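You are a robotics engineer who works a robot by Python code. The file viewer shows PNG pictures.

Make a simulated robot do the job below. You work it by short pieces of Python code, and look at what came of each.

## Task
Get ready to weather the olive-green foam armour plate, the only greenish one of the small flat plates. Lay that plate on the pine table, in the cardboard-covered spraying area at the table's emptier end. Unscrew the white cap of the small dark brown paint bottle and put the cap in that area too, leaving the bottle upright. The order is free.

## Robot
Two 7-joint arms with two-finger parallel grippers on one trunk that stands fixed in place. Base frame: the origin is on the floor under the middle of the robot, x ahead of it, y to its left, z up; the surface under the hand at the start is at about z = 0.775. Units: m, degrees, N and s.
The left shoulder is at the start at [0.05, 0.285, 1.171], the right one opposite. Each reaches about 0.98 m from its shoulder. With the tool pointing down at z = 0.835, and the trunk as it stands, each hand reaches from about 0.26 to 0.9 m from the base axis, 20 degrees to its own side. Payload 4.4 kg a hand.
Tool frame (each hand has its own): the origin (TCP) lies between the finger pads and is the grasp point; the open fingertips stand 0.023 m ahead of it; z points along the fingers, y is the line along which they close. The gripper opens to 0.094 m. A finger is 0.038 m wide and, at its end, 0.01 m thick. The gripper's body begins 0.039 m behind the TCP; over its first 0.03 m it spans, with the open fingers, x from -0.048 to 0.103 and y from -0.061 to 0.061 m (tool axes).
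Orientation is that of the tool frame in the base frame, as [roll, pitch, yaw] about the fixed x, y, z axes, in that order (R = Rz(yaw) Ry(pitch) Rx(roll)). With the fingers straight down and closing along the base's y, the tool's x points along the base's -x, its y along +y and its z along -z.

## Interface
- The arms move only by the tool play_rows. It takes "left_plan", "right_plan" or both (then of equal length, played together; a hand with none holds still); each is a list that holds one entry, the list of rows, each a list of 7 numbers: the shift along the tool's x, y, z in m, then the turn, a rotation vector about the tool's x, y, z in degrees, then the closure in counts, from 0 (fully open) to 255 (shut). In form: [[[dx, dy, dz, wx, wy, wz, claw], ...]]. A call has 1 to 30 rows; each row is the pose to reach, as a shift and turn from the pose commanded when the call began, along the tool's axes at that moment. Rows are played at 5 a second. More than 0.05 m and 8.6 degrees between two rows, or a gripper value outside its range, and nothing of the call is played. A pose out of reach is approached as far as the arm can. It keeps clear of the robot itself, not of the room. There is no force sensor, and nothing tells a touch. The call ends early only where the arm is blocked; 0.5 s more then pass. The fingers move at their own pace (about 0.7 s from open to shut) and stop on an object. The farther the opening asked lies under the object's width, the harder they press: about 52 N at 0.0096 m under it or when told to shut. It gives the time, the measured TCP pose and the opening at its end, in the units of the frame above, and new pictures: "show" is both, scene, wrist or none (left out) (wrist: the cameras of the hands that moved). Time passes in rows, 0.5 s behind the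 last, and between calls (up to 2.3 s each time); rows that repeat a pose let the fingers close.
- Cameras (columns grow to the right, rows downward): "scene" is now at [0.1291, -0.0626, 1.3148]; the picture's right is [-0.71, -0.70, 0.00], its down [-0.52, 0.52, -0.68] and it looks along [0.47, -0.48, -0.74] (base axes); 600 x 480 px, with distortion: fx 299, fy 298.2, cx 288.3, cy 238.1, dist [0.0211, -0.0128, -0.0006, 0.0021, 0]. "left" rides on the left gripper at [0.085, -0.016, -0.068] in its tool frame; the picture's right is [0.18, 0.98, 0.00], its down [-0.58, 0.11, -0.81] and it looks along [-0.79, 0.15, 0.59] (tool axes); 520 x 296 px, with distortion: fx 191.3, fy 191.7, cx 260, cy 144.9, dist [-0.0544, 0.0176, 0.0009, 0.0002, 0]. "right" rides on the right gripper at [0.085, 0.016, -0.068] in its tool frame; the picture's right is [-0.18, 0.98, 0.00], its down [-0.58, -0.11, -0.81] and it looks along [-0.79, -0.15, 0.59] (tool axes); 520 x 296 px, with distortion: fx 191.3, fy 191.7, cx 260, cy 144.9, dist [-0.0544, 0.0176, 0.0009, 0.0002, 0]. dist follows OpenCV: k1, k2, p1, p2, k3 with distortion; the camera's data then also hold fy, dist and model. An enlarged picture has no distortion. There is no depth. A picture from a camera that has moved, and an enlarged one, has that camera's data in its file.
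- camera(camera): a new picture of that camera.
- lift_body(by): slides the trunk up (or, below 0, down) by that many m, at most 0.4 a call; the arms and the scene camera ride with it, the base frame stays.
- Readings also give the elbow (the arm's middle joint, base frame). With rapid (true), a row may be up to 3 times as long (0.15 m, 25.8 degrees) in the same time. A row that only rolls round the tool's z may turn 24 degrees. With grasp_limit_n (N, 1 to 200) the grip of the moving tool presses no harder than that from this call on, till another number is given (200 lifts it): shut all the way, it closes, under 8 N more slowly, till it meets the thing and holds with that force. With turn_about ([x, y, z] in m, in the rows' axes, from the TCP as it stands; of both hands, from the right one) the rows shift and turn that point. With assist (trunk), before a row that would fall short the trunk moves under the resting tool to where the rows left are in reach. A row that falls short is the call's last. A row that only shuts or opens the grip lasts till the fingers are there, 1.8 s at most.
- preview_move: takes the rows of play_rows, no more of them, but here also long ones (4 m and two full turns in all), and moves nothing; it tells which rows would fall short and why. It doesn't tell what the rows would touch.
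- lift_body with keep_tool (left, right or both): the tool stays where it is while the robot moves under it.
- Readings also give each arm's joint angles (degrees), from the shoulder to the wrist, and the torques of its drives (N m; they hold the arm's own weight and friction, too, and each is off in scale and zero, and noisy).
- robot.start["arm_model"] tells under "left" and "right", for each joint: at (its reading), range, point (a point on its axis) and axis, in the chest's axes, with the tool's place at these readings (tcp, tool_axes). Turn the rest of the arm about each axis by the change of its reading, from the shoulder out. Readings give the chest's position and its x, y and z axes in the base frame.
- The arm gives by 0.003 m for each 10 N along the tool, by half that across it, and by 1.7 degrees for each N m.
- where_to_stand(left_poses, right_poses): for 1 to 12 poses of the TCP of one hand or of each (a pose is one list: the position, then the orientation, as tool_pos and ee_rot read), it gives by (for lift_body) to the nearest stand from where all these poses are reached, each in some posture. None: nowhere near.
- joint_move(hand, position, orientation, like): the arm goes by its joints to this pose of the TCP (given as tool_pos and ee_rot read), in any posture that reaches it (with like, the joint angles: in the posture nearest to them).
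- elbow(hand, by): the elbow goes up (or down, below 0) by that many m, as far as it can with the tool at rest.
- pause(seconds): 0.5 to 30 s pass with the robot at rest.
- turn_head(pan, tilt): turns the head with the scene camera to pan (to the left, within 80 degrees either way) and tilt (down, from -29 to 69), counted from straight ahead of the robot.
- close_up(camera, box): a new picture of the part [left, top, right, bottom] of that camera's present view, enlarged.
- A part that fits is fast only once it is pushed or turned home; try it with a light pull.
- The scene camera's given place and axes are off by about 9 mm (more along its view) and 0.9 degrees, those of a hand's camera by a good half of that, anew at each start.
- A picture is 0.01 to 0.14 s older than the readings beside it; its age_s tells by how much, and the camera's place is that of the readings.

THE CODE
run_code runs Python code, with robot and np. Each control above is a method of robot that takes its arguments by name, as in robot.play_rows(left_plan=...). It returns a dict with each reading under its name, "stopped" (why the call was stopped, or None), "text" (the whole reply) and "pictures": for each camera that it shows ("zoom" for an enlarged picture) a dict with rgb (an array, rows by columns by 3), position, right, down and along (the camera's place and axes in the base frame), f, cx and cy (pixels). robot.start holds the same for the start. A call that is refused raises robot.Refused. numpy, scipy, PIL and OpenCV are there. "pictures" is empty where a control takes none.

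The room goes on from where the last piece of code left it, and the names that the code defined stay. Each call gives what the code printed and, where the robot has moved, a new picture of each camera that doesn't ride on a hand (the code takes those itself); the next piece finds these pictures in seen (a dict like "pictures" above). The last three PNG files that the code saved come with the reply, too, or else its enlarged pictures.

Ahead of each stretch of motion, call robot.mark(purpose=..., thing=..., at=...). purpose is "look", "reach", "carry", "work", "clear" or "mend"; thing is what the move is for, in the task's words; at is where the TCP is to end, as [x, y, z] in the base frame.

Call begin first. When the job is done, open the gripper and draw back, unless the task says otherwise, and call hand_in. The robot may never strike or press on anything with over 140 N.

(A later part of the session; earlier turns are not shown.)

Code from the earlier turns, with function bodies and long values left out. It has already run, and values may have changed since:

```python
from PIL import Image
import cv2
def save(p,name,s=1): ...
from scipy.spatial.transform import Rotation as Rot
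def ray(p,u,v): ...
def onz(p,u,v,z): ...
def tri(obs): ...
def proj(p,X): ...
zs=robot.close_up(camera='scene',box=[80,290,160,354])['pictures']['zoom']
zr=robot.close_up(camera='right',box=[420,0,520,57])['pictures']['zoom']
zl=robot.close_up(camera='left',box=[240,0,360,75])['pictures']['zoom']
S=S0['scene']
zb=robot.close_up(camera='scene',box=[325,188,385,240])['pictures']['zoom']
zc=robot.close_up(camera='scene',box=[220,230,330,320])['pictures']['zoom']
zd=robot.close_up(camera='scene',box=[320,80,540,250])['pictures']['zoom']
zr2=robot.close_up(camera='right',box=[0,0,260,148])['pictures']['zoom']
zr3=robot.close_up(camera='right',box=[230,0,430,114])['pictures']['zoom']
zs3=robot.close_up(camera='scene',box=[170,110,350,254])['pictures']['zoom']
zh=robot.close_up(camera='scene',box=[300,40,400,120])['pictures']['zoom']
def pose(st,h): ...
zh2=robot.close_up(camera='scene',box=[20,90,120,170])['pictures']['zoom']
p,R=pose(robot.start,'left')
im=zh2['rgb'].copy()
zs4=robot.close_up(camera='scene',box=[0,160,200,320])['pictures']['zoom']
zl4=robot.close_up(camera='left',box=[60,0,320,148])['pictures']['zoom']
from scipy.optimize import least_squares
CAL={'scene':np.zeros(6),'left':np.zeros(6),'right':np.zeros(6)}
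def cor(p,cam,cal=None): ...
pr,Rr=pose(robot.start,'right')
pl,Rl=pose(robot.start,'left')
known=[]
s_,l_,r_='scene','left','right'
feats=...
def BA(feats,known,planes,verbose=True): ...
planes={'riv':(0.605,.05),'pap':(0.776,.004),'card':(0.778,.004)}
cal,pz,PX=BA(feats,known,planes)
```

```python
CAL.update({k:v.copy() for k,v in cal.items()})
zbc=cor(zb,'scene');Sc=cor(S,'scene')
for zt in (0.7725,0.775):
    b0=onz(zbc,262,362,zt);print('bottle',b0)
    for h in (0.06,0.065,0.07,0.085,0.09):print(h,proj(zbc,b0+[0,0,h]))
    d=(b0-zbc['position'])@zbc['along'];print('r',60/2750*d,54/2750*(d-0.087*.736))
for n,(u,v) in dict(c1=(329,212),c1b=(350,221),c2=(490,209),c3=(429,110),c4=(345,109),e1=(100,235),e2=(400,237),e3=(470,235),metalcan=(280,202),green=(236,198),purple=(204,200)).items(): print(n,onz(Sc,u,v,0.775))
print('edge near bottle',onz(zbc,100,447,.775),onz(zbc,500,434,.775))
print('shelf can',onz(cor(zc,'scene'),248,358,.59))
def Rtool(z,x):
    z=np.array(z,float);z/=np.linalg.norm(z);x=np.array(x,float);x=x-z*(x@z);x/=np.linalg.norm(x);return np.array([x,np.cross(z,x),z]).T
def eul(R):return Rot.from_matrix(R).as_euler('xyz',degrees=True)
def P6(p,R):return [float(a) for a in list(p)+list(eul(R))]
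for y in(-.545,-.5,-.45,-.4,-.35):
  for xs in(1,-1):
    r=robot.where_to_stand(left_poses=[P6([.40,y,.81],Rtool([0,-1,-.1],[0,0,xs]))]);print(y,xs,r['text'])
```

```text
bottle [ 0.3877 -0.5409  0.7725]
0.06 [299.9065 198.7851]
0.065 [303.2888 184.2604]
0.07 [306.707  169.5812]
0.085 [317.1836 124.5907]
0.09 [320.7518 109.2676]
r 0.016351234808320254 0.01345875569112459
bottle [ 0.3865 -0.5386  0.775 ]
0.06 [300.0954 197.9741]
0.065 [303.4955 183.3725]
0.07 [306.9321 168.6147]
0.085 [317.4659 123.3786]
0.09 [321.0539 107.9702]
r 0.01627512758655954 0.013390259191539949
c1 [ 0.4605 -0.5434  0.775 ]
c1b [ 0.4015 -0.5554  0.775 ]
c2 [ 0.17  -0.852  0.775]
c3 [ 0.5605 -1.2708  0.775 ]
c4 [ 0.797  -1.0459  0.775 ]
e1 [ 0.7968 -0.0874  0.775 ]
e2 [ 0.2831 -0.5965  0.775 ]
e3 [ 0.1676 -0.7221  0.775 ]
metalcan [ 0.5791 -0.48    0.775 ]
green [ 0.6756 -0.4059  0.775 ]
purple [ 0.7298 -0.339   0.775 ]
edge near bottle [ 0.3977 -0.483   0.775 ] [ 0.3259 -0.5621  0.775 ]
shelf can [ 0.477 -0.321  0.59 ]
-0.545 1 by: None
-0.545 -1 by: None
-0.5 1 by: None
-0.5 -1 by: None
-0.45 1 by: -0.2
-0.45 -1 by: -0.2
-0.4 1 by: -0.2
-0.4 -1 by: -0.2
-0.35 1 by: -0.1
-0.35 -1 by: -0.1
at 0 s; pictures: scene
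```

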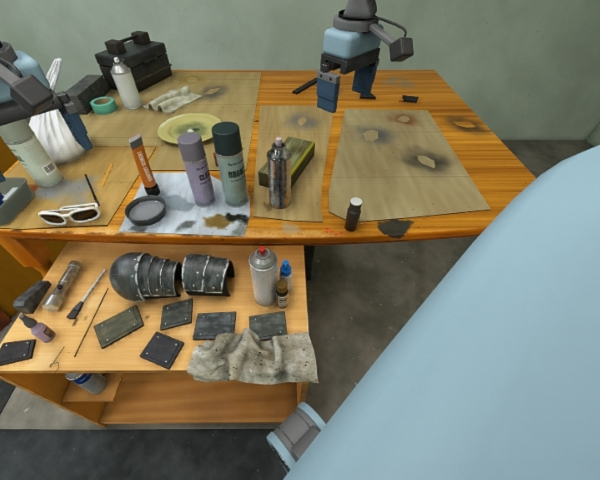

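```python
from scipy.interpolate import PchipInterpolator, CubicSpline
AM=robot.start['arm_model'];CH=np.array(robot.start['chest position'])
def fk(h,q,ch=None):
    m=AM[h];T=np.eye(4);pts=[];axs=[]
    for a,p,ax,qq in zip(m['at'],m['point'],m['axis'],q):
        p=np.array(p);ax=np.array(ax)/np.linalg.norm(ax)
        pts.append(T[:3,:3]@p+T[:3,3]);axs.append(T[:3,:3]@ax)
        R=Rot.from_rotvec(ax*np.radians(qq-a)).as_matrix();A=np.eye(4);A[:3,:3]=R;A[:3,3]=p-R@p;T=T@A
    c=CH if ch is None else ch
    return T[:3,:3]@m['tcp']+T[:3,3]+c,T[:3,:3]@np.array(m['tool_axes']).T,np.array(pts)+c,np.array(axs)
def ik(h,p,R,q0,ch=None):
    rg=np.array(AM[h]['range']);q0=np.clip(q0,rg[:,0]+.6,rg[:,1]-.6)
    def r(q):
        a,B,_,_=fk(h,q,ch);return np.r_[(a-p)*1000,Rot.from_matrix(B@R.T).as_rotvec()*200,(q-q0)*.02]
    o=least_squares(r,q0,bounds=(rg[:,0]+.5,rg[:,1]-.5));return o.x,np.linalg.norm(o.fun[:6])
def down(az): return Rtool([0,0,-1],[np.cos(np.radians(az)),np.sin(np.radians(az)),0])
def side(az,tilt=0): 
    a,t=np.radians([az,tilt]);return Rtool([np.cos(a)*np.cos(t),np.sin(a)*np.cos(t),-np.sin(t)],[0,0,-1])
CMD={h:pose(robot.start,h) for h in('left','right')};CLAW={'left':0,'right':0};ST=robot.start
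def cl(w): return float(np.clip(255*(1-w/0.094),0,255))
def curve(h,wps,start=None):
    """dense smooth curve through waypoints [(p,R)]"""
    p0,R0=start or CMD[h];P=[np.array(p0)]+[np.array(w[0],float) for w in wps];Rs=[R0]+[w[1] for w in wps]
    rv=[Rot.from_matrix(Rs[i].T@Rs[i+1]).as_rotvec() for i in range(len(wps))]
    s=np.r_[0,np.cumsum([max(np.linalg.norm(P[i+1]-P[i])/.05,np.degrees(np.linalg.norm(rv[i]))/8.6,1e-3) for i in range(len(wps))])]
    f=PchipInterpolator(s,np.array(P))
    def at(t):
        i=min(max(np.searchsorted(s,t,side='right')-1,0),len(wps)-1)
        return f(t),Rs[i]@Rot.from_rotvec(rv[i]*(t-s[i])/(s[i+1]-s[i])).as_matrix()
    ts=np.linspace(0,s[-1],300);ps=[at(t) for t in ts]
    d=np.r_[0,np.cumsum([max(np.linalg.norm(b[0]-a[0])/.05,np.degrees(Rot.from_matrix(a[1].T@b[1]).magnitude())/8.6,1e-9) for a,b in zip(ps,ps[1:])])]
    return (lambda u:at(np.interp(u*d[-1],d,ts))),d[-1]
def prof(n,a=3,b=3):
    v=np.array([min(1,(i+.7)/a,(n-i-.3)/b) for i in range(n)]);return np.cumsum(v)/v.sum()
def path(h,wps,n=None,speed=.8,a=3,b=3,start=None):
    f,L=curve(h,wps,start)
    if n is None:
        n=2
        while np.diff(np.r_[0,prof(n,a,b)]).max()*L>speed:n+=1
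    return [f(u) for u in prof(n,a,b)]
def rows(h,poses,claw=None):
    p0,R0=CMD[h];out=[]
    if claw is None:claw=CLAW[h]
    cs=list(claw) if np.ndim(claw) else [claw]*len(poses)
    for (p,R),c in zip(poses,cs):
        out.append([float(x) for x in np.r_[R0.T@(p-p0),Rot.from_matrix(R0.T@R).as_rotvec(degrees=True),c]])
    return out
def report(r):
    print('stopped',r['stopped'],'t',r['t'],'chest z',r['chest position'][2])
    for h in('left','right'):
        p,R=pose(r,h);print(h,p,r[h+'_ee_rot'],'w',r[h+'_width'],'err mm',(p-CMD[h][0])*1000,'deg',Rot.from_matrix(R@CMD[h][1].T).as_rotvec(degrees=True).round(2),'\n   q',r[h+'_joint angles'],'tq',r[h+'_joint torques'],'elb',r[h+'_elbow'])
def go(left=None,right=None,lc=None,rc=None,preview=False,**kw):
    global ST
    a={}
    if left:a['left_plan']=[rows('left',left,lc)]
    if right:a['right_plan']=[rows('right',right,rc)]
    if preview: r=robot.preview_move(**a);print(r['text']);return r
    r=robot.play_rows(**a,**kw);ST=r
    for h,pp in(('left',left),('right',right)):
        if pp:CMD[h]=pp[-1];CLAW[h]=a[h+'_plan'][0][-1][6]
    if r['stopped']:print(r['text'])
    report(r);return r
def sim(h,poses,q=None,every=3):
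    q=np.array(ST[h+'_joint angles'] if q is None else q,float)
    for i,(p,R) in enumerate(poses):
        q,e=ik(h,p,R,q,np.array(ST['chest position']))
        if i%every==0 or i==len(poses)-1 or e>1:print(i,p,q.round(0),round(e,1),'elb',fk(h,q)[2][3].round(2))
    return q
H=np.array([.45,-.22,.90])
B0=np.array([.387,-.540,.774])
pp=path('right',[(B0+[0,0,.14],down(150))]);q=sim('right',pp)
pp2=path('right',[(H+[0,0,.095],down(90))],start=pp[-1]);q=sim('right',pp2,q)
RL=side(-70)
pl_=path('left',[(H+[0,0,.015]-RL[:,2]*.10,RL)]);sim('left',pl_);go(left=pl_,preview=True)
print(robot.where_to_stand(left_poses=[P6(H+[0,0,.015],RL)],right_poses=[P6([.673,-.003,.613],down(260)),P6([.35,-.85,.80],down(200)),P6(H+[0,0,.095],down(90))])['text'])
```

```text
0 [ 0.4556 -0.5366  1.0806] [ -8. 108.   7. 114. 106. -81.  26.] 0.0 elb [ 0.09 -0.68  1.3 ]
3 [ 0.4228 -0.5382  1.001 ] [ -1. 105. -10. 119.  98. -74.  42.] 0.0 elb [ 0.07 -0.69  1.27]
6 [ 0.3901 -0.5398  0.9215] [ -1. 104. -22. 122.  90. -63.  58.] 0.0 elb [ 0.07 -0.69  1.27]
7 [ 0.387 -0.54   0.914] [ -2. 104. -23. 122.  89. -62.  59.] 0.0 elb [ 0.07 -0.7   1.27]
0 [ 0.3886 -0.5321  0.916 ] [ -2. 103. -21. 123.  89. -63.  62.] 0.0 elb [ 0.07 -0.7   1.26]
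3 [ 0.4051 -0.4481  0.9373] [ 13.  77. -18. 128.  77. -94.  88.] 0.0 elb [ 0.09 -0.69  1.08]
6 [ 0.4252 -0.346   0.9631] [  31.   56.  -28.  130.   71. -113.  119.] 0.0 elb [ 0.19 -0.63  0.97]
9 [ 0.4446 -0.2472  0.9881] [  50.   46.  -47.  128.   75. -114.  153.] 0.0 elb [ 0.29 -0.58  0.99]
11 [ 0.45  -0.22   0.995] [  54.   43.  -51.  126.   76. -114.  161.] 0.0 elb [ 0.31 -0.56  1.  ]
0 [ 0.6029 -0.0753  1.1016] [  79.   -0.  -61.   78.   71. -114.   70.] 0.0 elb [0.46 0.27 1.1 ]
3 [ 0.5744 -0.0831  1.0731] [  74.    5.  -63.   92.   63. -103.   67.] 0.0 elb [0.46 0.3  1.06]
6 [ 0.5396 -0.0925  1.0385] [ 68.  10. -66. 105.  51. -88.  63.] 0.0 elb [0.44 0.34 1.02]
9 [ 0.5049 -0.1019  1.0039] [ 61.  14. -71. 114.  36. -71.  59.] 0.0 elb [0.41 0.37 0.98]
12 [ 0.4702 -0.1113  0.9693] [ 52.  18. -75. 118.  19. -52.  55.] 0.0 elb [0.37 0.4  0.93]
15 [ 0.4355 -0.1207  0.9346] [ 43.  21. -77. 117.   2. -30.  50.] 0.0 elb [0.32 0.41 0.88]
18 [ 0.4158 -0.126   0.915 ] [ 36.  21. -76. 114.  -6. -16.  46.] 0.0 elb [0.29 0.42 0.85]
every row is in reach
code11:76: UserWarning: Gimbal lock detected. Setting third angle to zero since it is not possible to uniquely determine all angles.
  print(robot.where_to_stand(left_poses=[P6(H+[0,0,.015],RL)],right_poses=[P6([.673,-.003,.613],down(260)),P6([.35,-.85,.80],down(200)),P6(H+[0,0,.095],down(90))])['text'])
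by: -0.2
at 0 s; pictures: scene
```

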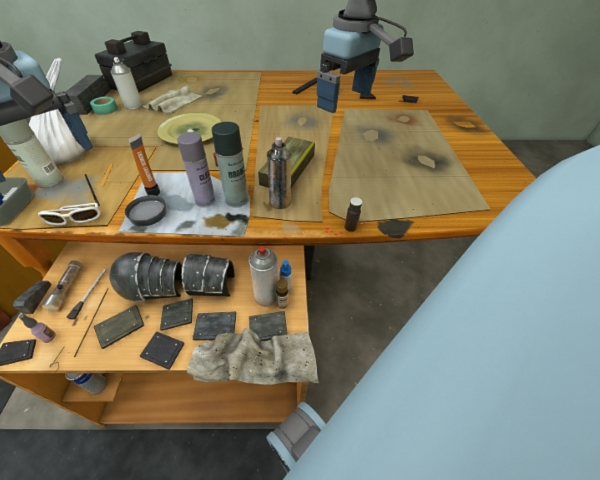

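```python
import warnings;warnings.filterwarnings('ignore')
for nm,kw in dict(L=dict(left_poses=[P6(H+[0,0,.015],RL)]),plate=dict(right_poses=[P6([.673,-.003,.613],down(260))]),plate80=dict(right_poses=[P6([.673,-.003,.613],down(80))]),card=dict(right_poses=[P6([.35,-.85,.80],down(200))]),H=dict(right_poses=[P6(H+[0,0,.095],down(90))])).items(): print(nm,robot.where_to_stand(**kw)['text'])
r=go(right=pp+pp2,preview=True)
print(r.keys())
for dz in(0,-.1,-.15,-.2):
  print(dz,ik('right',np.array([.673,-.003,.613]),down(260),[54,20,-51,60,76,-70,0],CH+[0,0,dz]))
```

```text
L by: 0.0
plate by: -0.2
plate80 by: -0.2
card by: -0.1
H by: 0.0
every row is in reach
dict_keys(['stopped', 'text', 'every row is in reach', 'pictures'])
0 (array([ 53.7215,  -3.6077, -78.1755,  36.3818,  56.7221, -69.1544,
       -37.5949]), np.float64(0.013119147284846665))
-0.1 (array([ 58.7482,   3.7965, -77.9345,  54.797 ,  58.9904, -79.6395,
       -29.4805]), np.float64(0.005552418683744657))
-0.15 (array([ 61.5209,   5.87  , -77.0011,  60.6497,  60.6768, -84.1707,
       -26.9691]), np.float64(0.0046501825510163585))
-0.2 (array([ 64.4231,   7.2983, -75.779 ,  65.1287,  62.6361, -88.4365,
       -24.985 ]), np.float64(0.004303062620049252))
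at 0 s; pictures: scene
```

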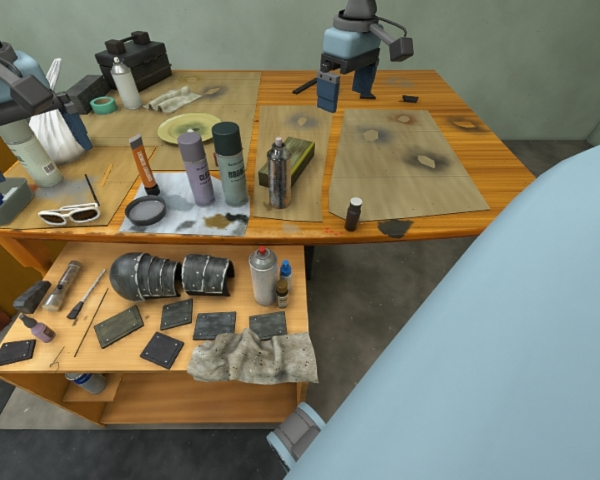

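```python
robot.mark(purpose='reach',thing='white cap of the dark brown paint bottle',at=[.387,-.540,.868])
r=go(right=pp,rc=list(np.linspace(10,cl(.066),len(pp))))
W1=robot.camera(camera='right')['pictures']['right'];save(W1,'r.png',2)
q=proj(cor(W1,'right'),B0+[0,0,.086]);print(q)
zw1=robot.close_up(camera='right',box=[int(q[0]-70),max(0,int(q[1]-50)),int(q[0]+70),max(0,int(q[1]-50))+80])['pictures']['zoom']
zb1=robot.close_up(camera='scene',box=[305,150,415,238])['pictures']['zoom']
save(zw1,'a.png',2);save(zb1,'b.png',2)
```

```text
stopped None t 2.1 chest z 1.1715
left [ 0.6056 -0.0746  1.1043] [180.0, 0.0, -179.9] w 0.0939 err mm [0. 0. 0.] deg [0. 0. 0.] 
   q [79.3, -0.8, -60.9, 76.5, 71.2, -115.0, 70.4] tq [21.97, -0.54, 8.6, 3.03, 0.23, 0.25, 0.03] elb [0.4631, 0.2637, 1.1012]
right [ 0.3861 -0.5405  0.9142] [180.0, 0.0, 149.8] w 0.0662 err mm [-0.9 -0.5  0.2] deg [ 0.  -0.  -0.2] 
   q [2.9, 102.8, -26.6, 122.0, 88.7, -63.3, 59.1] tq [8.99, 20.57, 9.56, 0.83, 0.11, -0.14, -0.24] elb [0.0646, -0.6992, 1.2545]
[263.877  84.424]
at 2 s; pictures: scene, r.png, a.png, b.png
```

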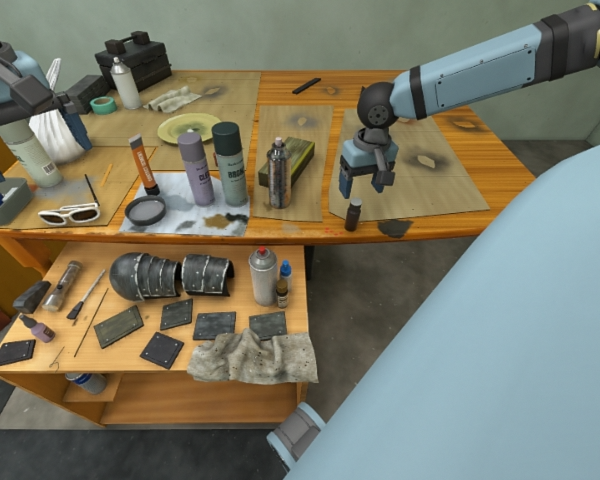

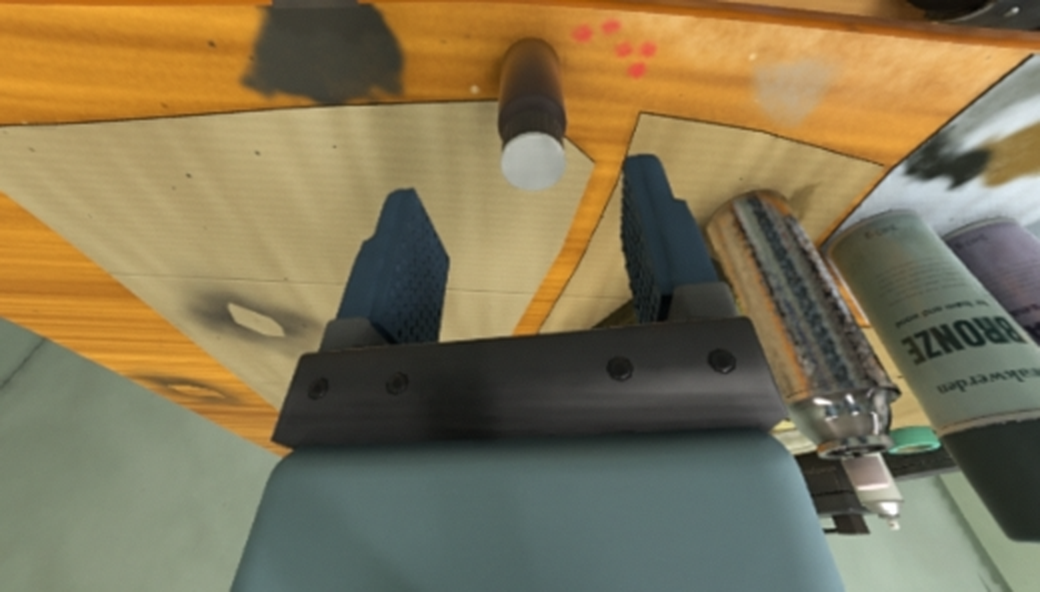

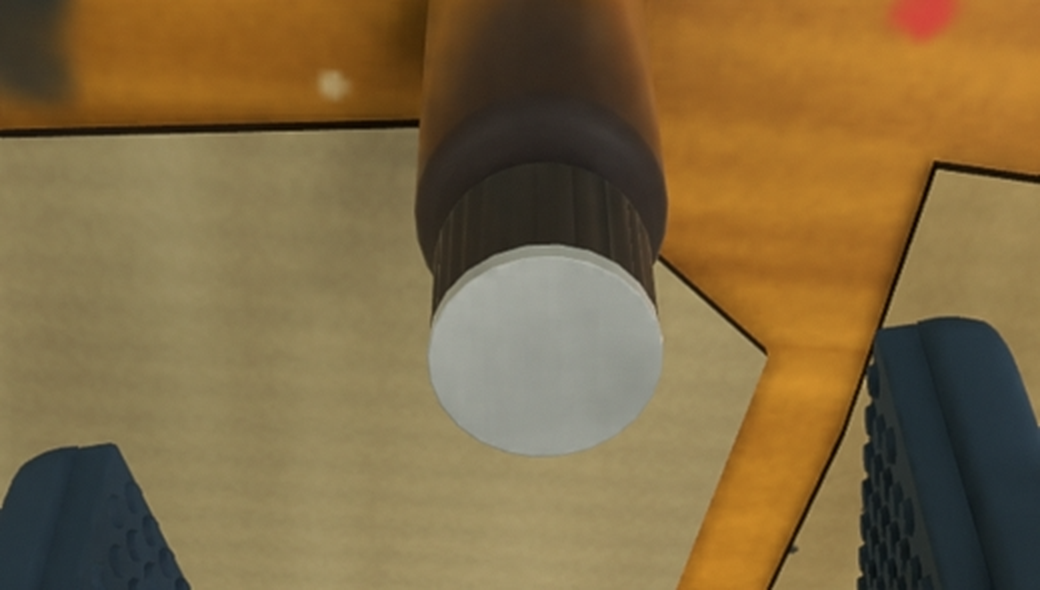

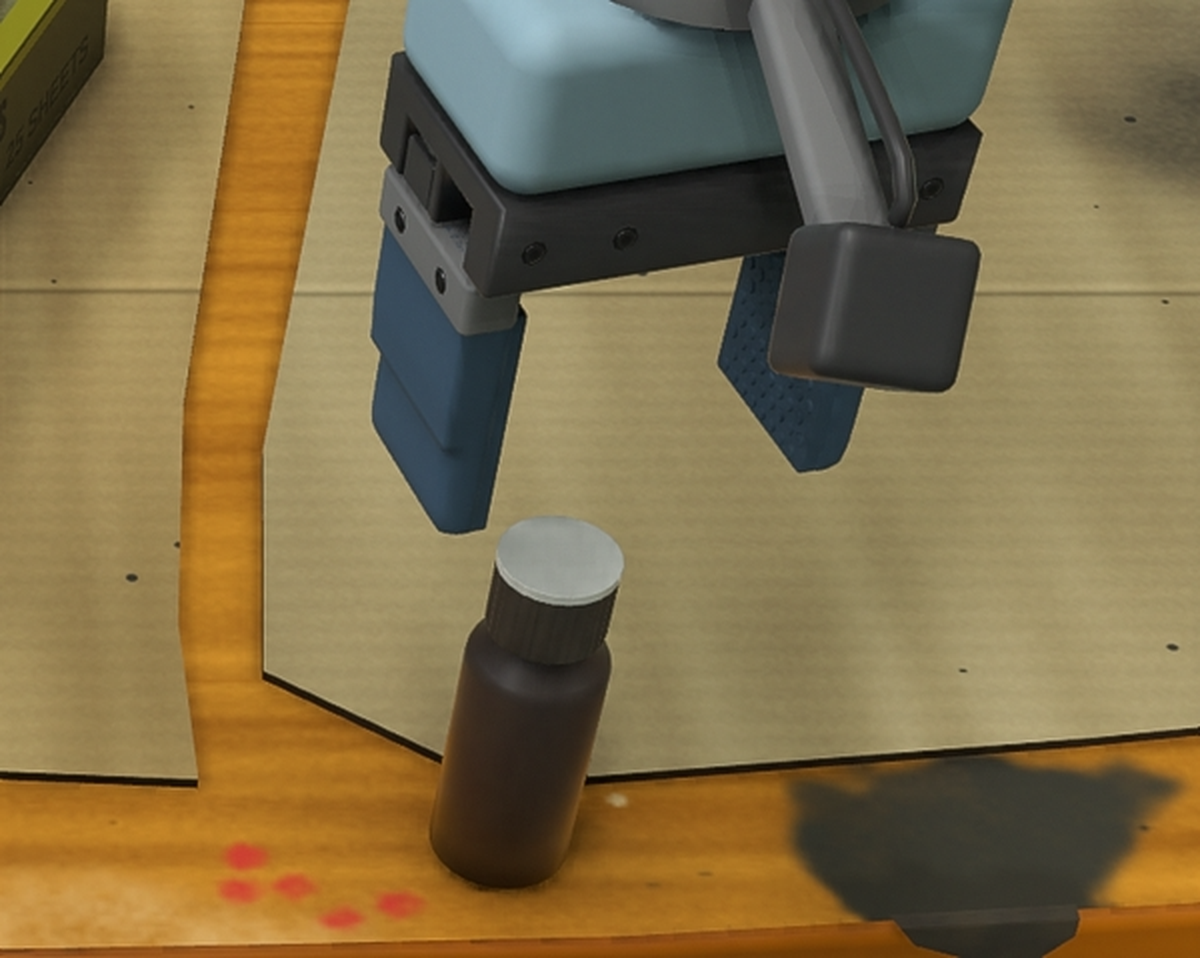

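```python
p1,R1=pose(r,'right');w=r['right_width']/2
for (sx,y,u,v) in [(1,w,486,529),(1,-w,800,472),(-1,-w,718,364)]: known.append((zb1,s_,u/2,v/2,p1+R1@[sx*.019,y,.023],.001))
for (sx,y,u,v) in [(1,-w,116,444),(1,w,877,329)]:
    print(proj(cor(zw1,r_),p1+R1@[sx*.019,y,.023])*2,u,v)
    known.append((zw1,r_,u/2,v/2,p1+R1@[sx*.019,y,.023],.001))
feats.update({'cap':([(zb1,s_,280,278.5),(zw1,r_,273,178)],None),
'dot':([(zb1,s_,308.5,400),(zw1,r_,167,42)],'tab'),
'mc':([(zb1,s_,131.5,337),(zw1,r_,383,176.5)],'card'),
'sc':([(zb1,s_,99,390),(zw1,r_,468.5,83.5)],'card'),
'rd1':([(zb1,s_,200,452),(W1,r_,291.3,16.7)],'tab'),
'rd2':([(zb1,s_,122,428),(W1,r_,318.5,35),(zw1,r_,461,6)],'tab')})
feats['cc'][0].append((W1,r_,442,82.5))
planes['tab']=(0.775,.004)
cal,pz,PX=BA(feats,known,planes)
for p,c,u,v,P,s in known: q=cor(p,c,cal);print(c,(proj(q,P)-[u,v])/p['f']*np.linalg.norm(P-q['position'])*1000)
```

```text
[115.0949 470.6893] 116 444
[882.3367 360.1288] 877 329
cost 19.597494020761594 160 max 2.5008090628737873
scene [-0.006   0.0064  0.0047] [-0.2394  0.0557 -0.4197]
left [ 0.0034 -0.0003 -0.0028] [0.1276 0.1739 0.2275]
right [-0.0003  0.0019 -0.0099] [-0.4638  0.3488 -0.4086]
{'riv': np.float64(0.6055229829920356), 'pap': np.float64(0.7755162910902739), 'card': np.float64(0.7755047114685075), 'tab': np.float64(0.7733058832196572)} [0.0034 0.0018 0.0016 0.0016]
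A [0.6996 0.0248 0.6055] [0.0034 0.002  0.0034]
B [ 0.6892 -0.0416  0.6056] [0.0032 0.0018 0.0034]
C [ 0.6455 -0.033   0.6055] [0.0031 0.0017 0.0034]
D [0.6541 0.0307 0.6055] [0.0032 0.0019 0.0034]
pc [ 0.5521 -0.3301  0.7756] [0.0018 0.0012 0.0018]
cc [ 0.5898 -0.3915  0.7754] [0.0017 0.0012 0.0016]
blue [ 0.6097 -0.952   0.7755] [0.0028 0.0037 0.0017]
red [ 0.5944 -1.1397  0.7755] [0.0031 0.0053 0.0017]
fl [ 0.8031 -1.05    0.7755] [0.0041 0.0053 0.0017]
pl [ 0.7775 -0.1255  0.7755] [0.003  0.0017 0.0019]
cl [ 0.8192 -0.1142  0.7756] [0.0031 0.0019 0.0017]
bt [ 1.0631 -0.1571  0.7811] [0.0201 0.0035 0.012 ]
st [ 0.8042 -0.0313  0.5978] [0.0046 0.0022 0.005 ]
st2 [0.6723 0.1035 0.5987] [0.0036 0.003  0.0045]
wb [ 0.8709 -0.0514  0.5999] [0.0057 0.0024 0.0058]
tb [0.8665 0.0547 0.6317] [0.0055 0.0027 0.0052]
cap [ 0.3888 -0.5386  0.8594] [0.0013 0.0014 0.002 ]
dot [ 0.3783 -0.5703  0.7733] [0.0011 0.0013 0.0016]
mc [ 0.4626 -0.5437  0.7755] [0.0013 0.0013 0.0017]
sc [ 0.4499 -0.5042  0.7756] [0.0012 0.0011 0.0016]
rd1 [ 0.3932 -0.5079  0.7733] [0.0011 0.001  0.0016]
rd2 [ 0.4276 -0.4951  0.7732] [0.0012 0.001  0.0016]
scene [-0.2378 -0.0472]
scene [0.4134 0.8844]
scene [0.8778 0.1067]
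scene [-0.5068 -0.1261]
scene [0.5723 0.3421]
scene [ 0.3494 -0.254 ]
scene [-0.8209  0.0435]
scene [0.3846 0.3443]
scene [ 0.7849 -0.5327]
scene [-0.7857  0.0923]
scene [-0.9248 -0.9297]
right [ 0.6622 -0.1753]
right [-0.0191  0.2967]
at 2 s; pictures: none, as the robot has not moved
```

```python
CAL.update({k:v.copy() for k,v in cal.items()})
def circ(im,p,c,r,col=(255,0,0),s=2):
    for a in np.linspace(0,2*np.pi,40,endpoint=False):
        q=proj(p,np.array(c)+[r*np.cos(a),r*np.sin(a),0])*s+(s-1)/2;cv2.circle(im,(int(round(q[0])),int(round(q[1]))),1,col,-1)
def big(p,s=2):return cv2.resize(np.asarray(p['rgb']).astype('uint8'),None,fx=s,fy=s,interpolation=cv2.INTER_CUBIC)
CT=PX['cap']
for p,c,n in((zw1,r_,'a.png'),(zb1,s_,'b.png')):
    im=big(p);q=cor(p,c)
    circ(im,q,CT,.0133);circ(im,q,CT-[0,0,.018],.0135,(0,255,0));circ(im,q,CT-[0,0,.026],.0163,(0,255,255));circ(im,q,CT-[0,0,.084],.0160,(255,255,0))
    Image.fromarray(im).save(n)
```

```text
at 2 s; pictures: a.png, b.png
```

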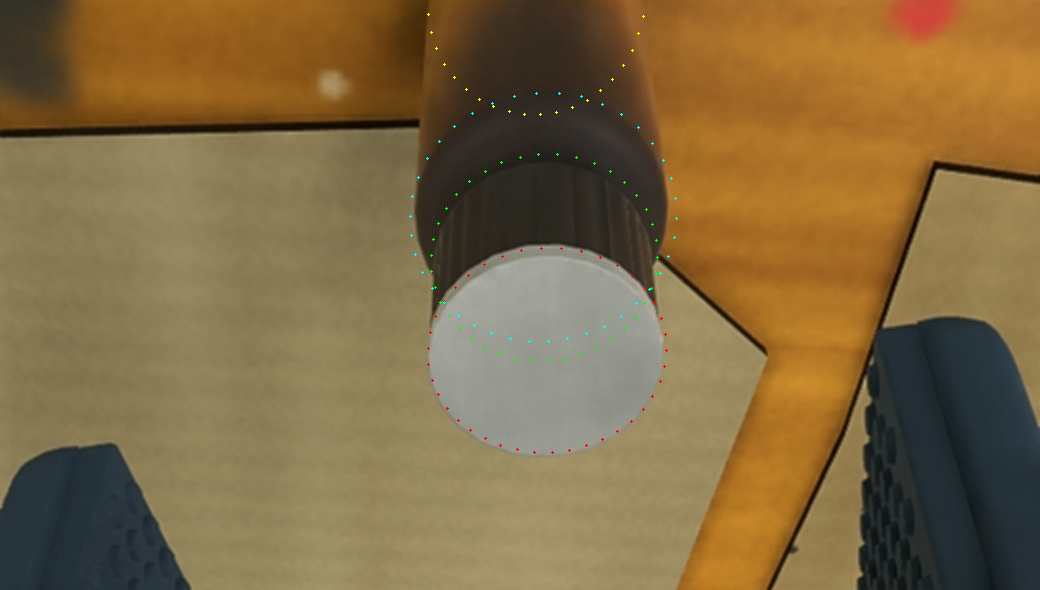

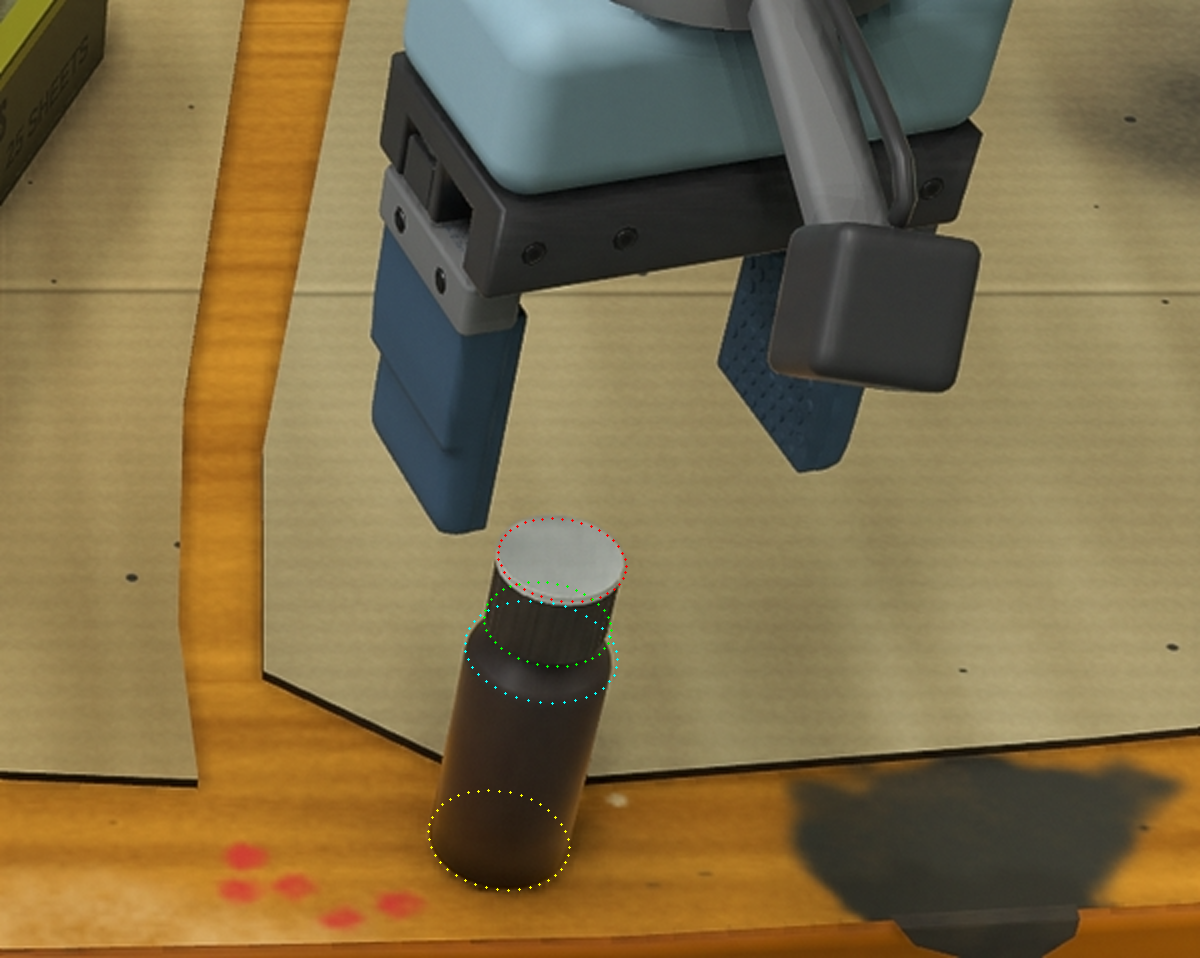

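```python
G0=np.array([CT[0]+.0003,CT[1]+.0003,.8675])
robot.mark(purpose='reach',thing='white cap of the dark brown paint bottle',at=[float(x) for x in G0])
pp=path('right',[(G0,down(150))],n=5,a=2,b=3)
r=go(right=pp+[pp[-1]]*5,rc=[cl(.06),cl(.055),cl(.05),cl(.046),cl(.046)]+[255]*5,grasp_limit_n=45)
W2=robot.camera(camera='right')['pictures']['right'];save(W2,'r.png',2)
zb2=robot.close_up(camera='scene',box=[305,150,415,238])['pictures']['zoom'];save(zb2,'b.png',2)
```

```text
stopped None t 5.4 chest z 1.1715
left [ 0.6056 -0.0746  1.1043] [180.0, 0.0, -179.9] w 0.0939 err mm [0. 0. 0.] deg [0. 0. 0.] 
   q [79.3, -0.8, -60.9, 76.5, 71.2, -115.0, 70.4] tq [22.03, -1.14, 9.11, 3.33, 0.21, 0.22, 0.03] elb [0.4631, 0.2637, 1.1012]
right [ 0.3882 -0.5395  0.8683] [180.0, 0.0, 149.8] w 0.0245 err mm [-0.9383 -1.2174  0.8   ] deg [ 0.  -0.  -0.2] 
   q [-0.3, 96.0, -26.0, 119.7, 81.9, -64.2, 60.4] tq [9.18, 20.83, 9.3, 2.39, 0.0, 0.01, -0.15] elb [0.0675, -0.7042, 1.2061]
at 5 s; pictures: scene, r.png, b.png
```

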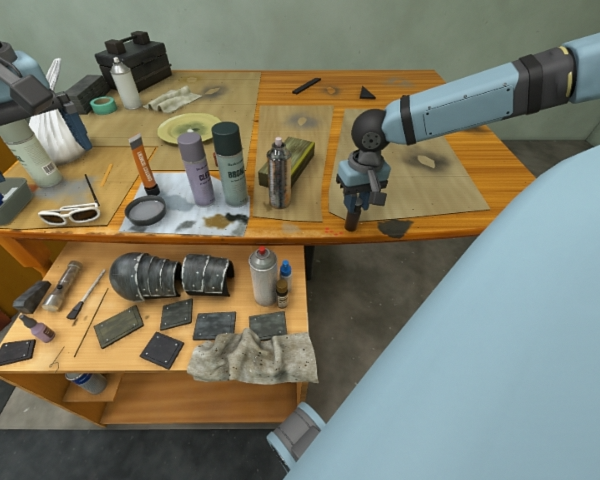

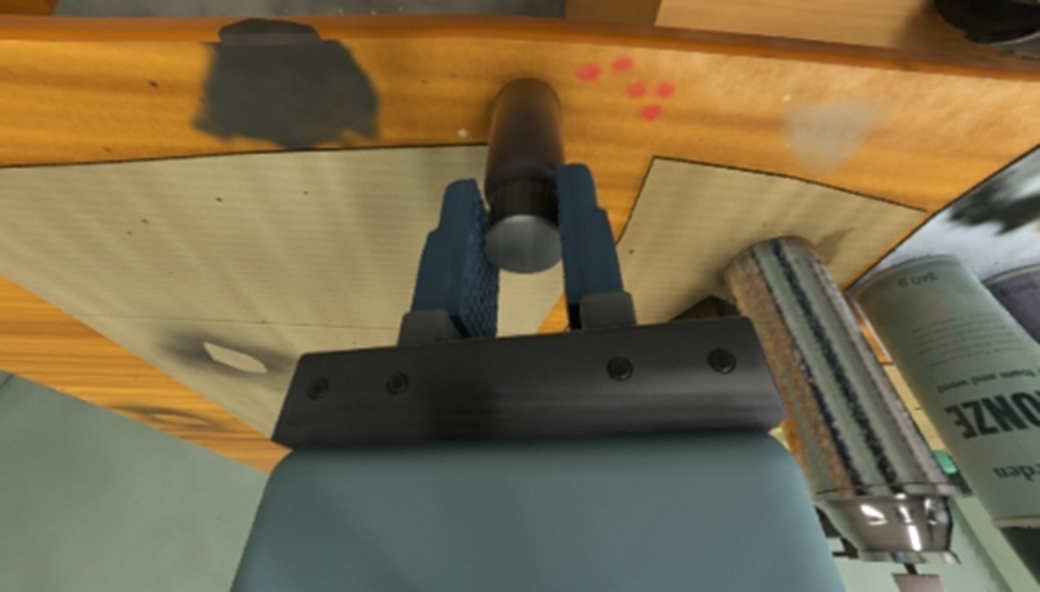

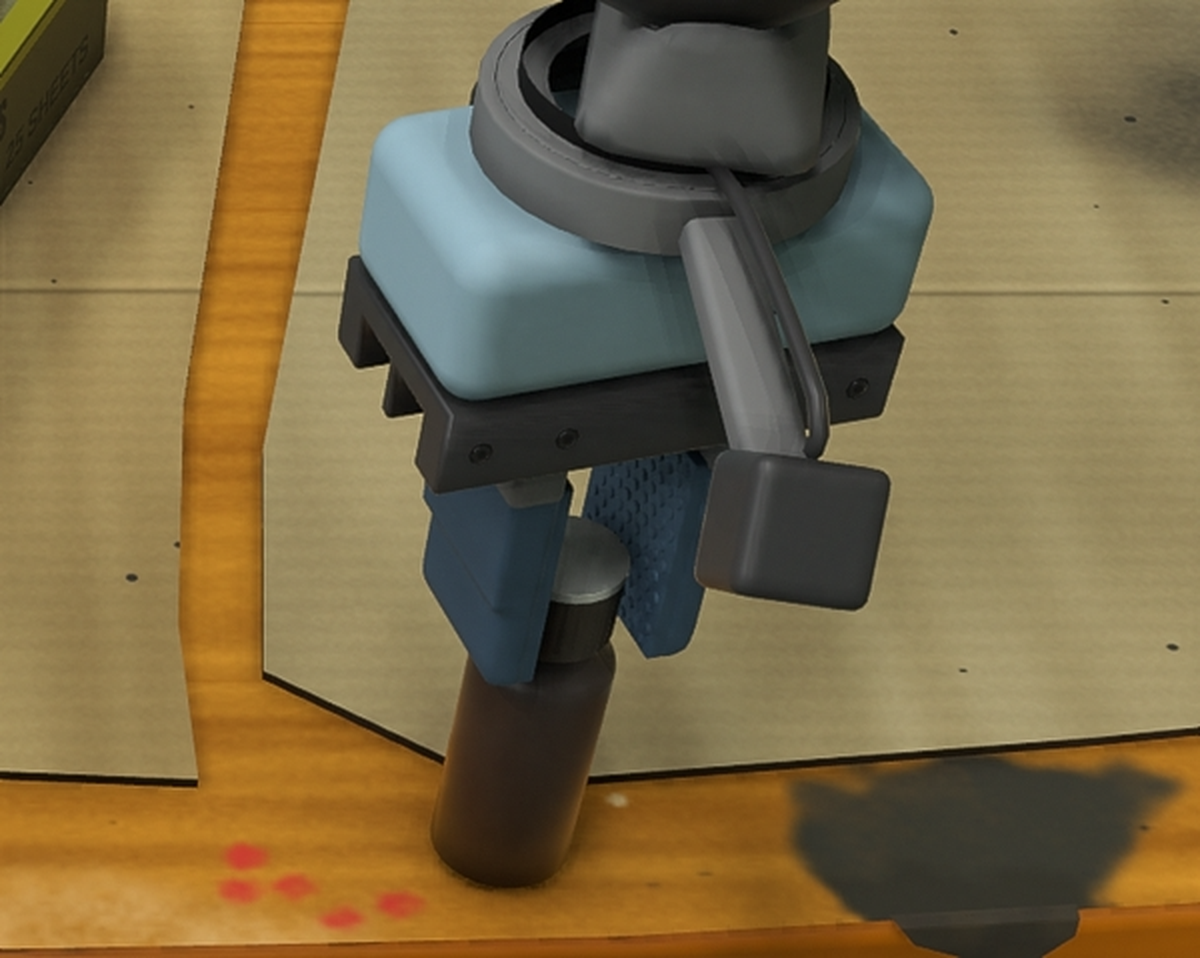

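```python
Gm=pose(r,'right')[0].copy()   # measured TCP with the bottle standing at its own spot
HR=np.array([.45,-.22,.995]);HB=HR-[0,0,.094]
n=22
pr_=path('right',[(G0+[0,.004,.035],down(148)),(np.array([.405,-.43,.965]),down(130)),(HR,down(92))],n=n,a=4,b=5)
HL=HB+[0,0,.016]
pl_=path('left',[(HL-RL[:,2]*.075,RL)],n=20);pl_+= [pl_[-1]]*2
go(left=pl_,right=pr_,preview=True)
robot.mark(purpose='carry',thing='dark brown paint bottle, to the left hand',at=[float(x) for x in HR])
r=go(left=pl_,right=pr_,lc=list(np.linspace(0,cl(.07),n)))
WL=robot.camera(camera='left')['pictures']['left'];save(WL,'l.png',2)
W3=robot.camera(camera='right')['pictures']['right'];save(W3,'r.png',2)
zb3=robot.close_up(camera='scene',box=[140,190,320,334])['pictures']['zoom'];save(zb3,'b.png',2)
```

```text
every row is in reach
stopped None t 10.5 chest z 1.1732
left [ 0.4229 -0.1502  0.9164] [92.0, 89.7, 21.7] w 0.07 err mm [-1.4485 -0.6769 -0.6   ] deg [ 0.11 -0.28 -0.3 ] 
   q [40.5, 18.0, -79.1, 111.2, -14.1, -17.1, 56.4] tq [13.65, -2.81, 7.61, 8.97, -0.01, 0.68, -0.03] elb [0.3168, 0.3936, 0.8674]
right [ 0.4513 -0.22    0.9931] [-180.0, -0.1, 92.1] w 0.0245 err mm [ 1.3  0.  -1.9] deg [0.1 0.  0.1] 
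   q [65.1, 48.3, -64.3, 126.3, 80.5, -104.8, 161.0] tq [20.27, 4.04, 9.54, 3.75, 0.12, 0.06, -0.18] elb [0.3192, -0.5859, 1.0606]
at 11 s; pictures: scene, l.png, r.png, b.png
```

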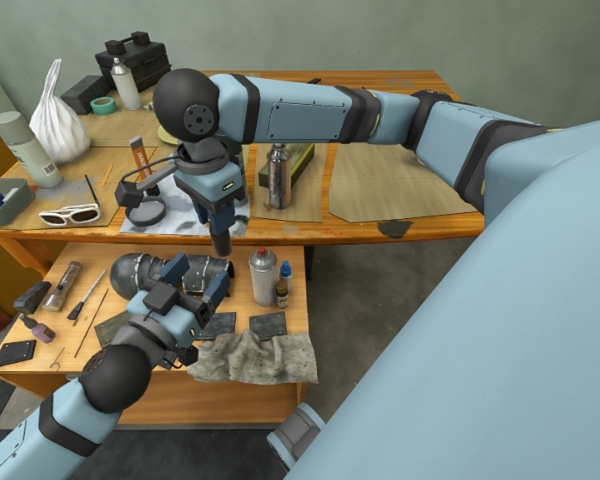

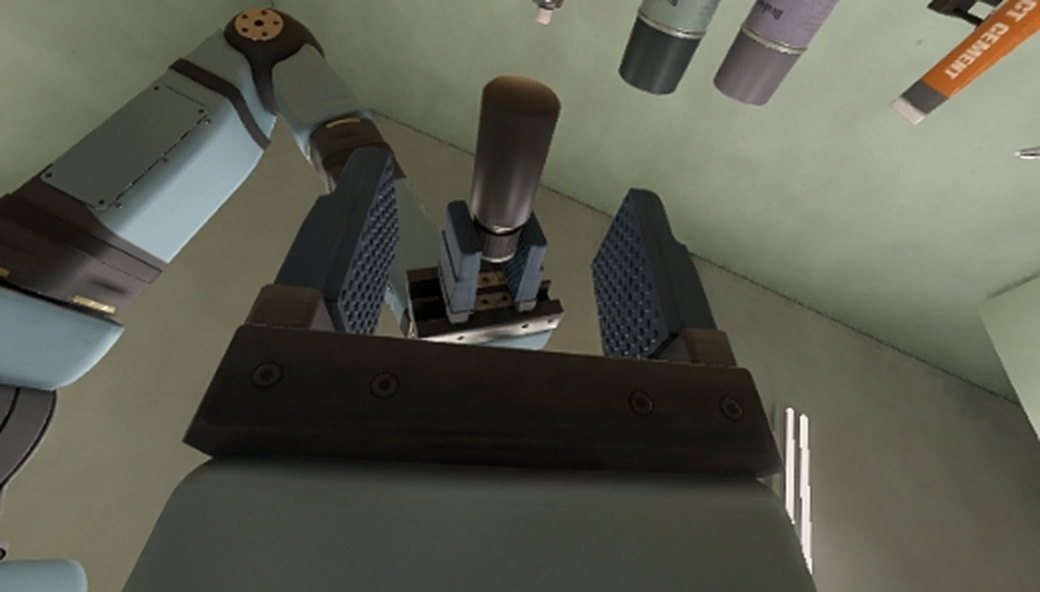

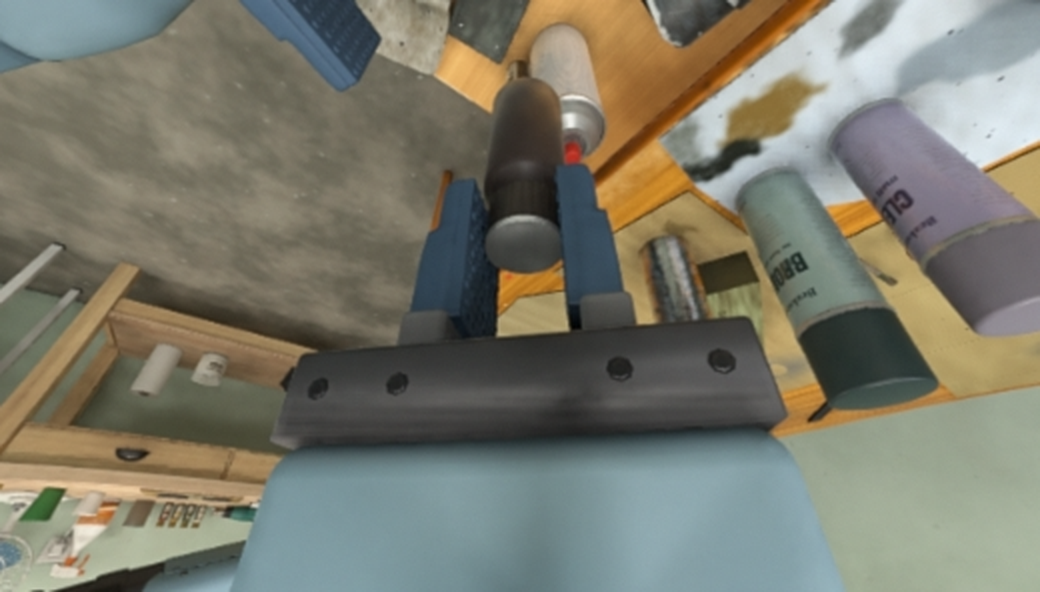

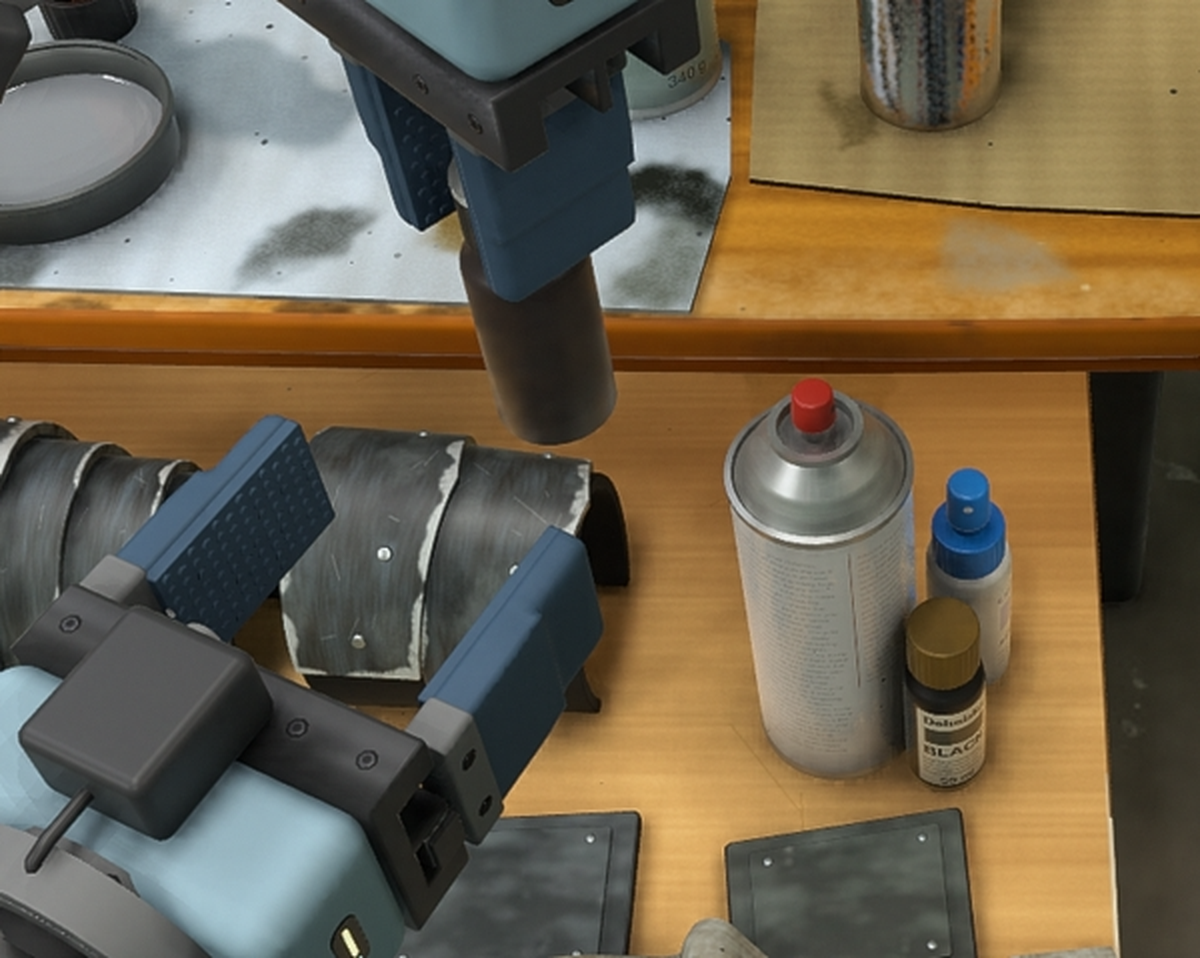

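```python
pR,RR=pose(r,'right');pL,RLm=pose(r,'left')
for p,c,n in((WL,l_,'a.png'),(zb3,s_,'b.png')):
    im=big(p);q=cor(p,c)
    circ(im,q,pR-[0,0,.009],.013);circ(im,q,pR-[0,0,.026],.013,(0,255,0));circ(im,q,pR-[0,0,.035],.0155,(0,255,255));circ(im,q,pR-[0,0,.093],.0155,(255,255,0))
    for sx in(-1,1):
        for y in(-.035,.035):
            u=proj(q,pL+RLm@[sx*.019,y,.023])*2;cv2.circle(im,(int(u[0]),int(u[1])),2,(255,0,255),-1)
    Image.fromarray(im).save(n)
print(RLm.T@(pR-[0,0,.078]-pL))
```

```text
[0.0013 0.0032 0.0753]
at 11 s; pictures: a.png, b.png
```

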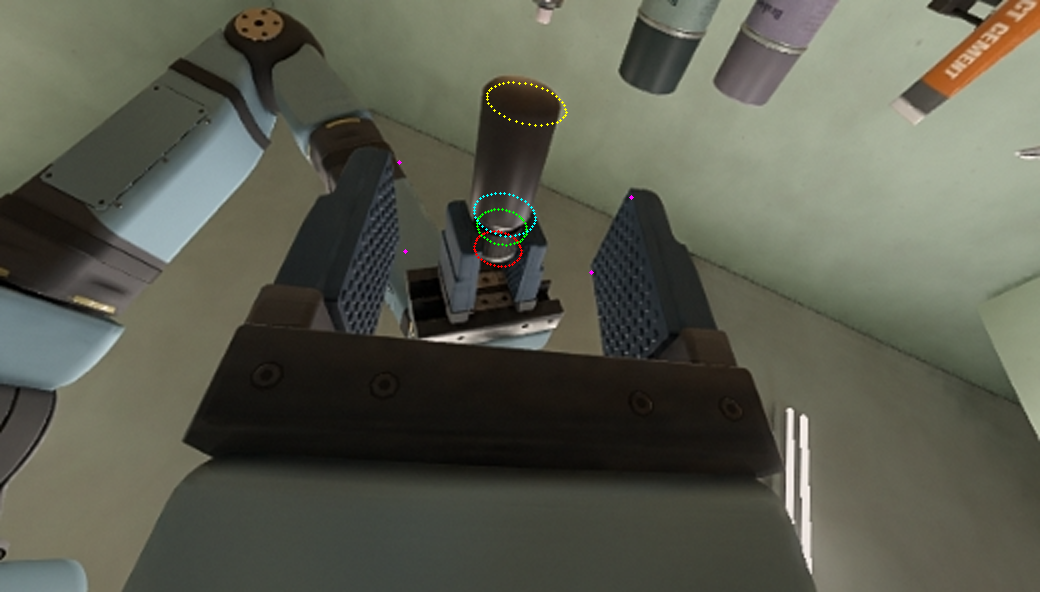

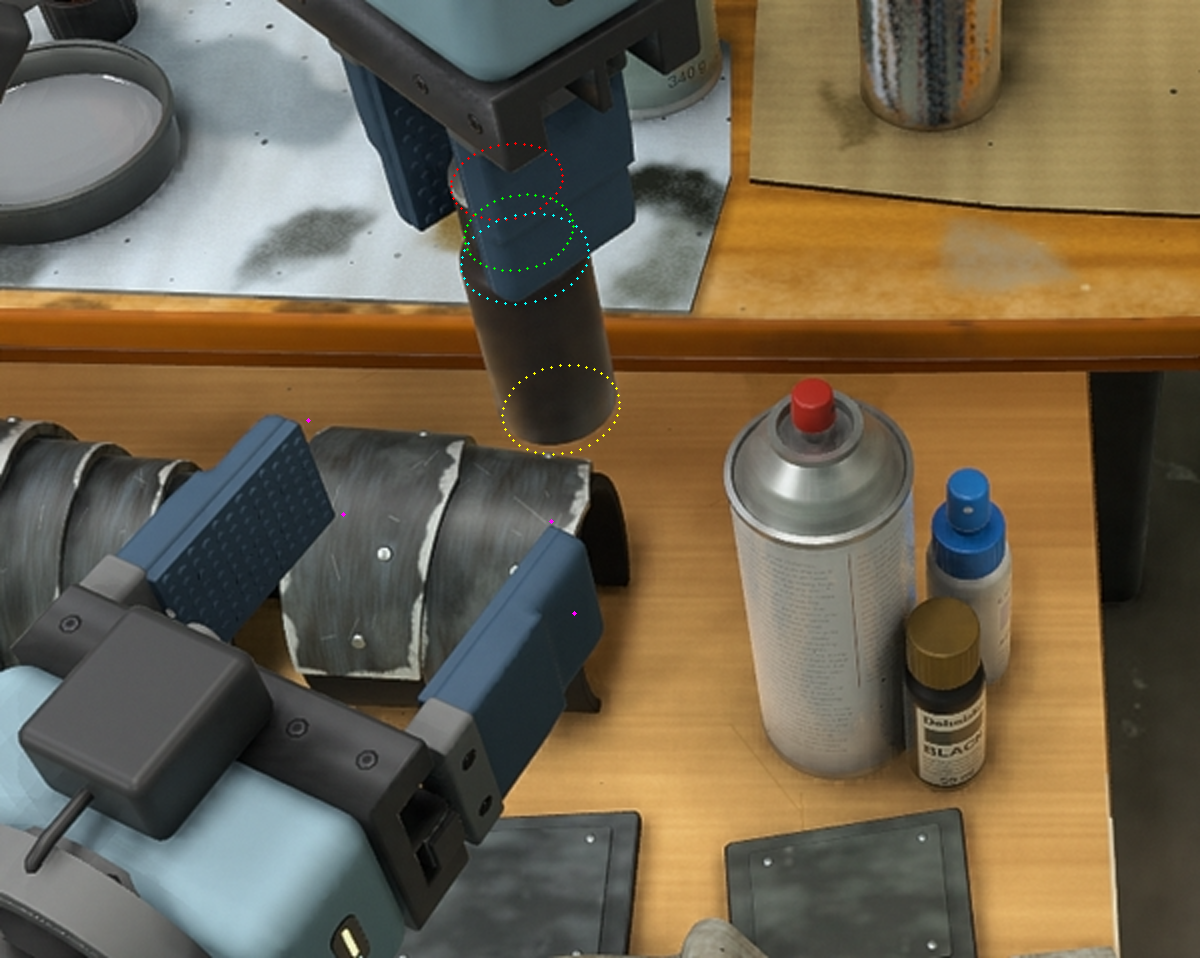

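```python
LG=CMD['left'][0]+RL@[.001,.0027,.0753]
robot.mark(purpose='reach',thing='body of the dark brown paint bottle',at=[float(x) for x in LG])
pp=path('left',[(LG,RL)],n=6,a=2,b=3)
r=go(left=pp+[pp[-1]]*5,lc=list(np.linspace(cl(.066),cl(.052),6))+[255]*5,grasp_limit_n=48)
WL=robot.camera(camera='left')['pictures']['left'];save(WL,'l.png',2)
W3=robot.camera(camera='right')['pictures']['right'];save(W3,'r.png',2)
zb3=robot.close_up(camera='scene',box=[160,190,280,286])['pictures']['zoom'];save(zb3,'b.png',2)
```

```text
stopped None t 13.3 chest z 1.1732
left [ 0.4522 -0.2194  0.9156] [80.5, 89.6, 10.2] w 0.0298 err mm [-0.4398 -0.0415 -0.4   ] deg [ 0.07 -0.39 -0.3 ] 
   q [42.9, 8.3, -79.0, 100.1, -12.7, -15.7, 55.4] tq [15.27, -5.48, 8.94, 7.87, 0.01, 0.4, 0.06] elb [0.3365, 0.3238, 0.8696]
right [ 0.4518 -0.2197  0.9933] [179.7, 0.0, 92.1] w 0.0245 err mm [ 1.8  0.3 -1.7] deg [ 0.01 -0.3   0.1 ] 
   q [65.1, 48.3, -64.3, 126.3, 80.3, -104.7, 161.0] tq [19.17, 3.99, 9.11, 3.99, 0.44, -0.36, -0.2] elb [0.3192, -0.5859, 1.0606]
at 13 s; pictures: scene, l.png, r.png, b.png
```

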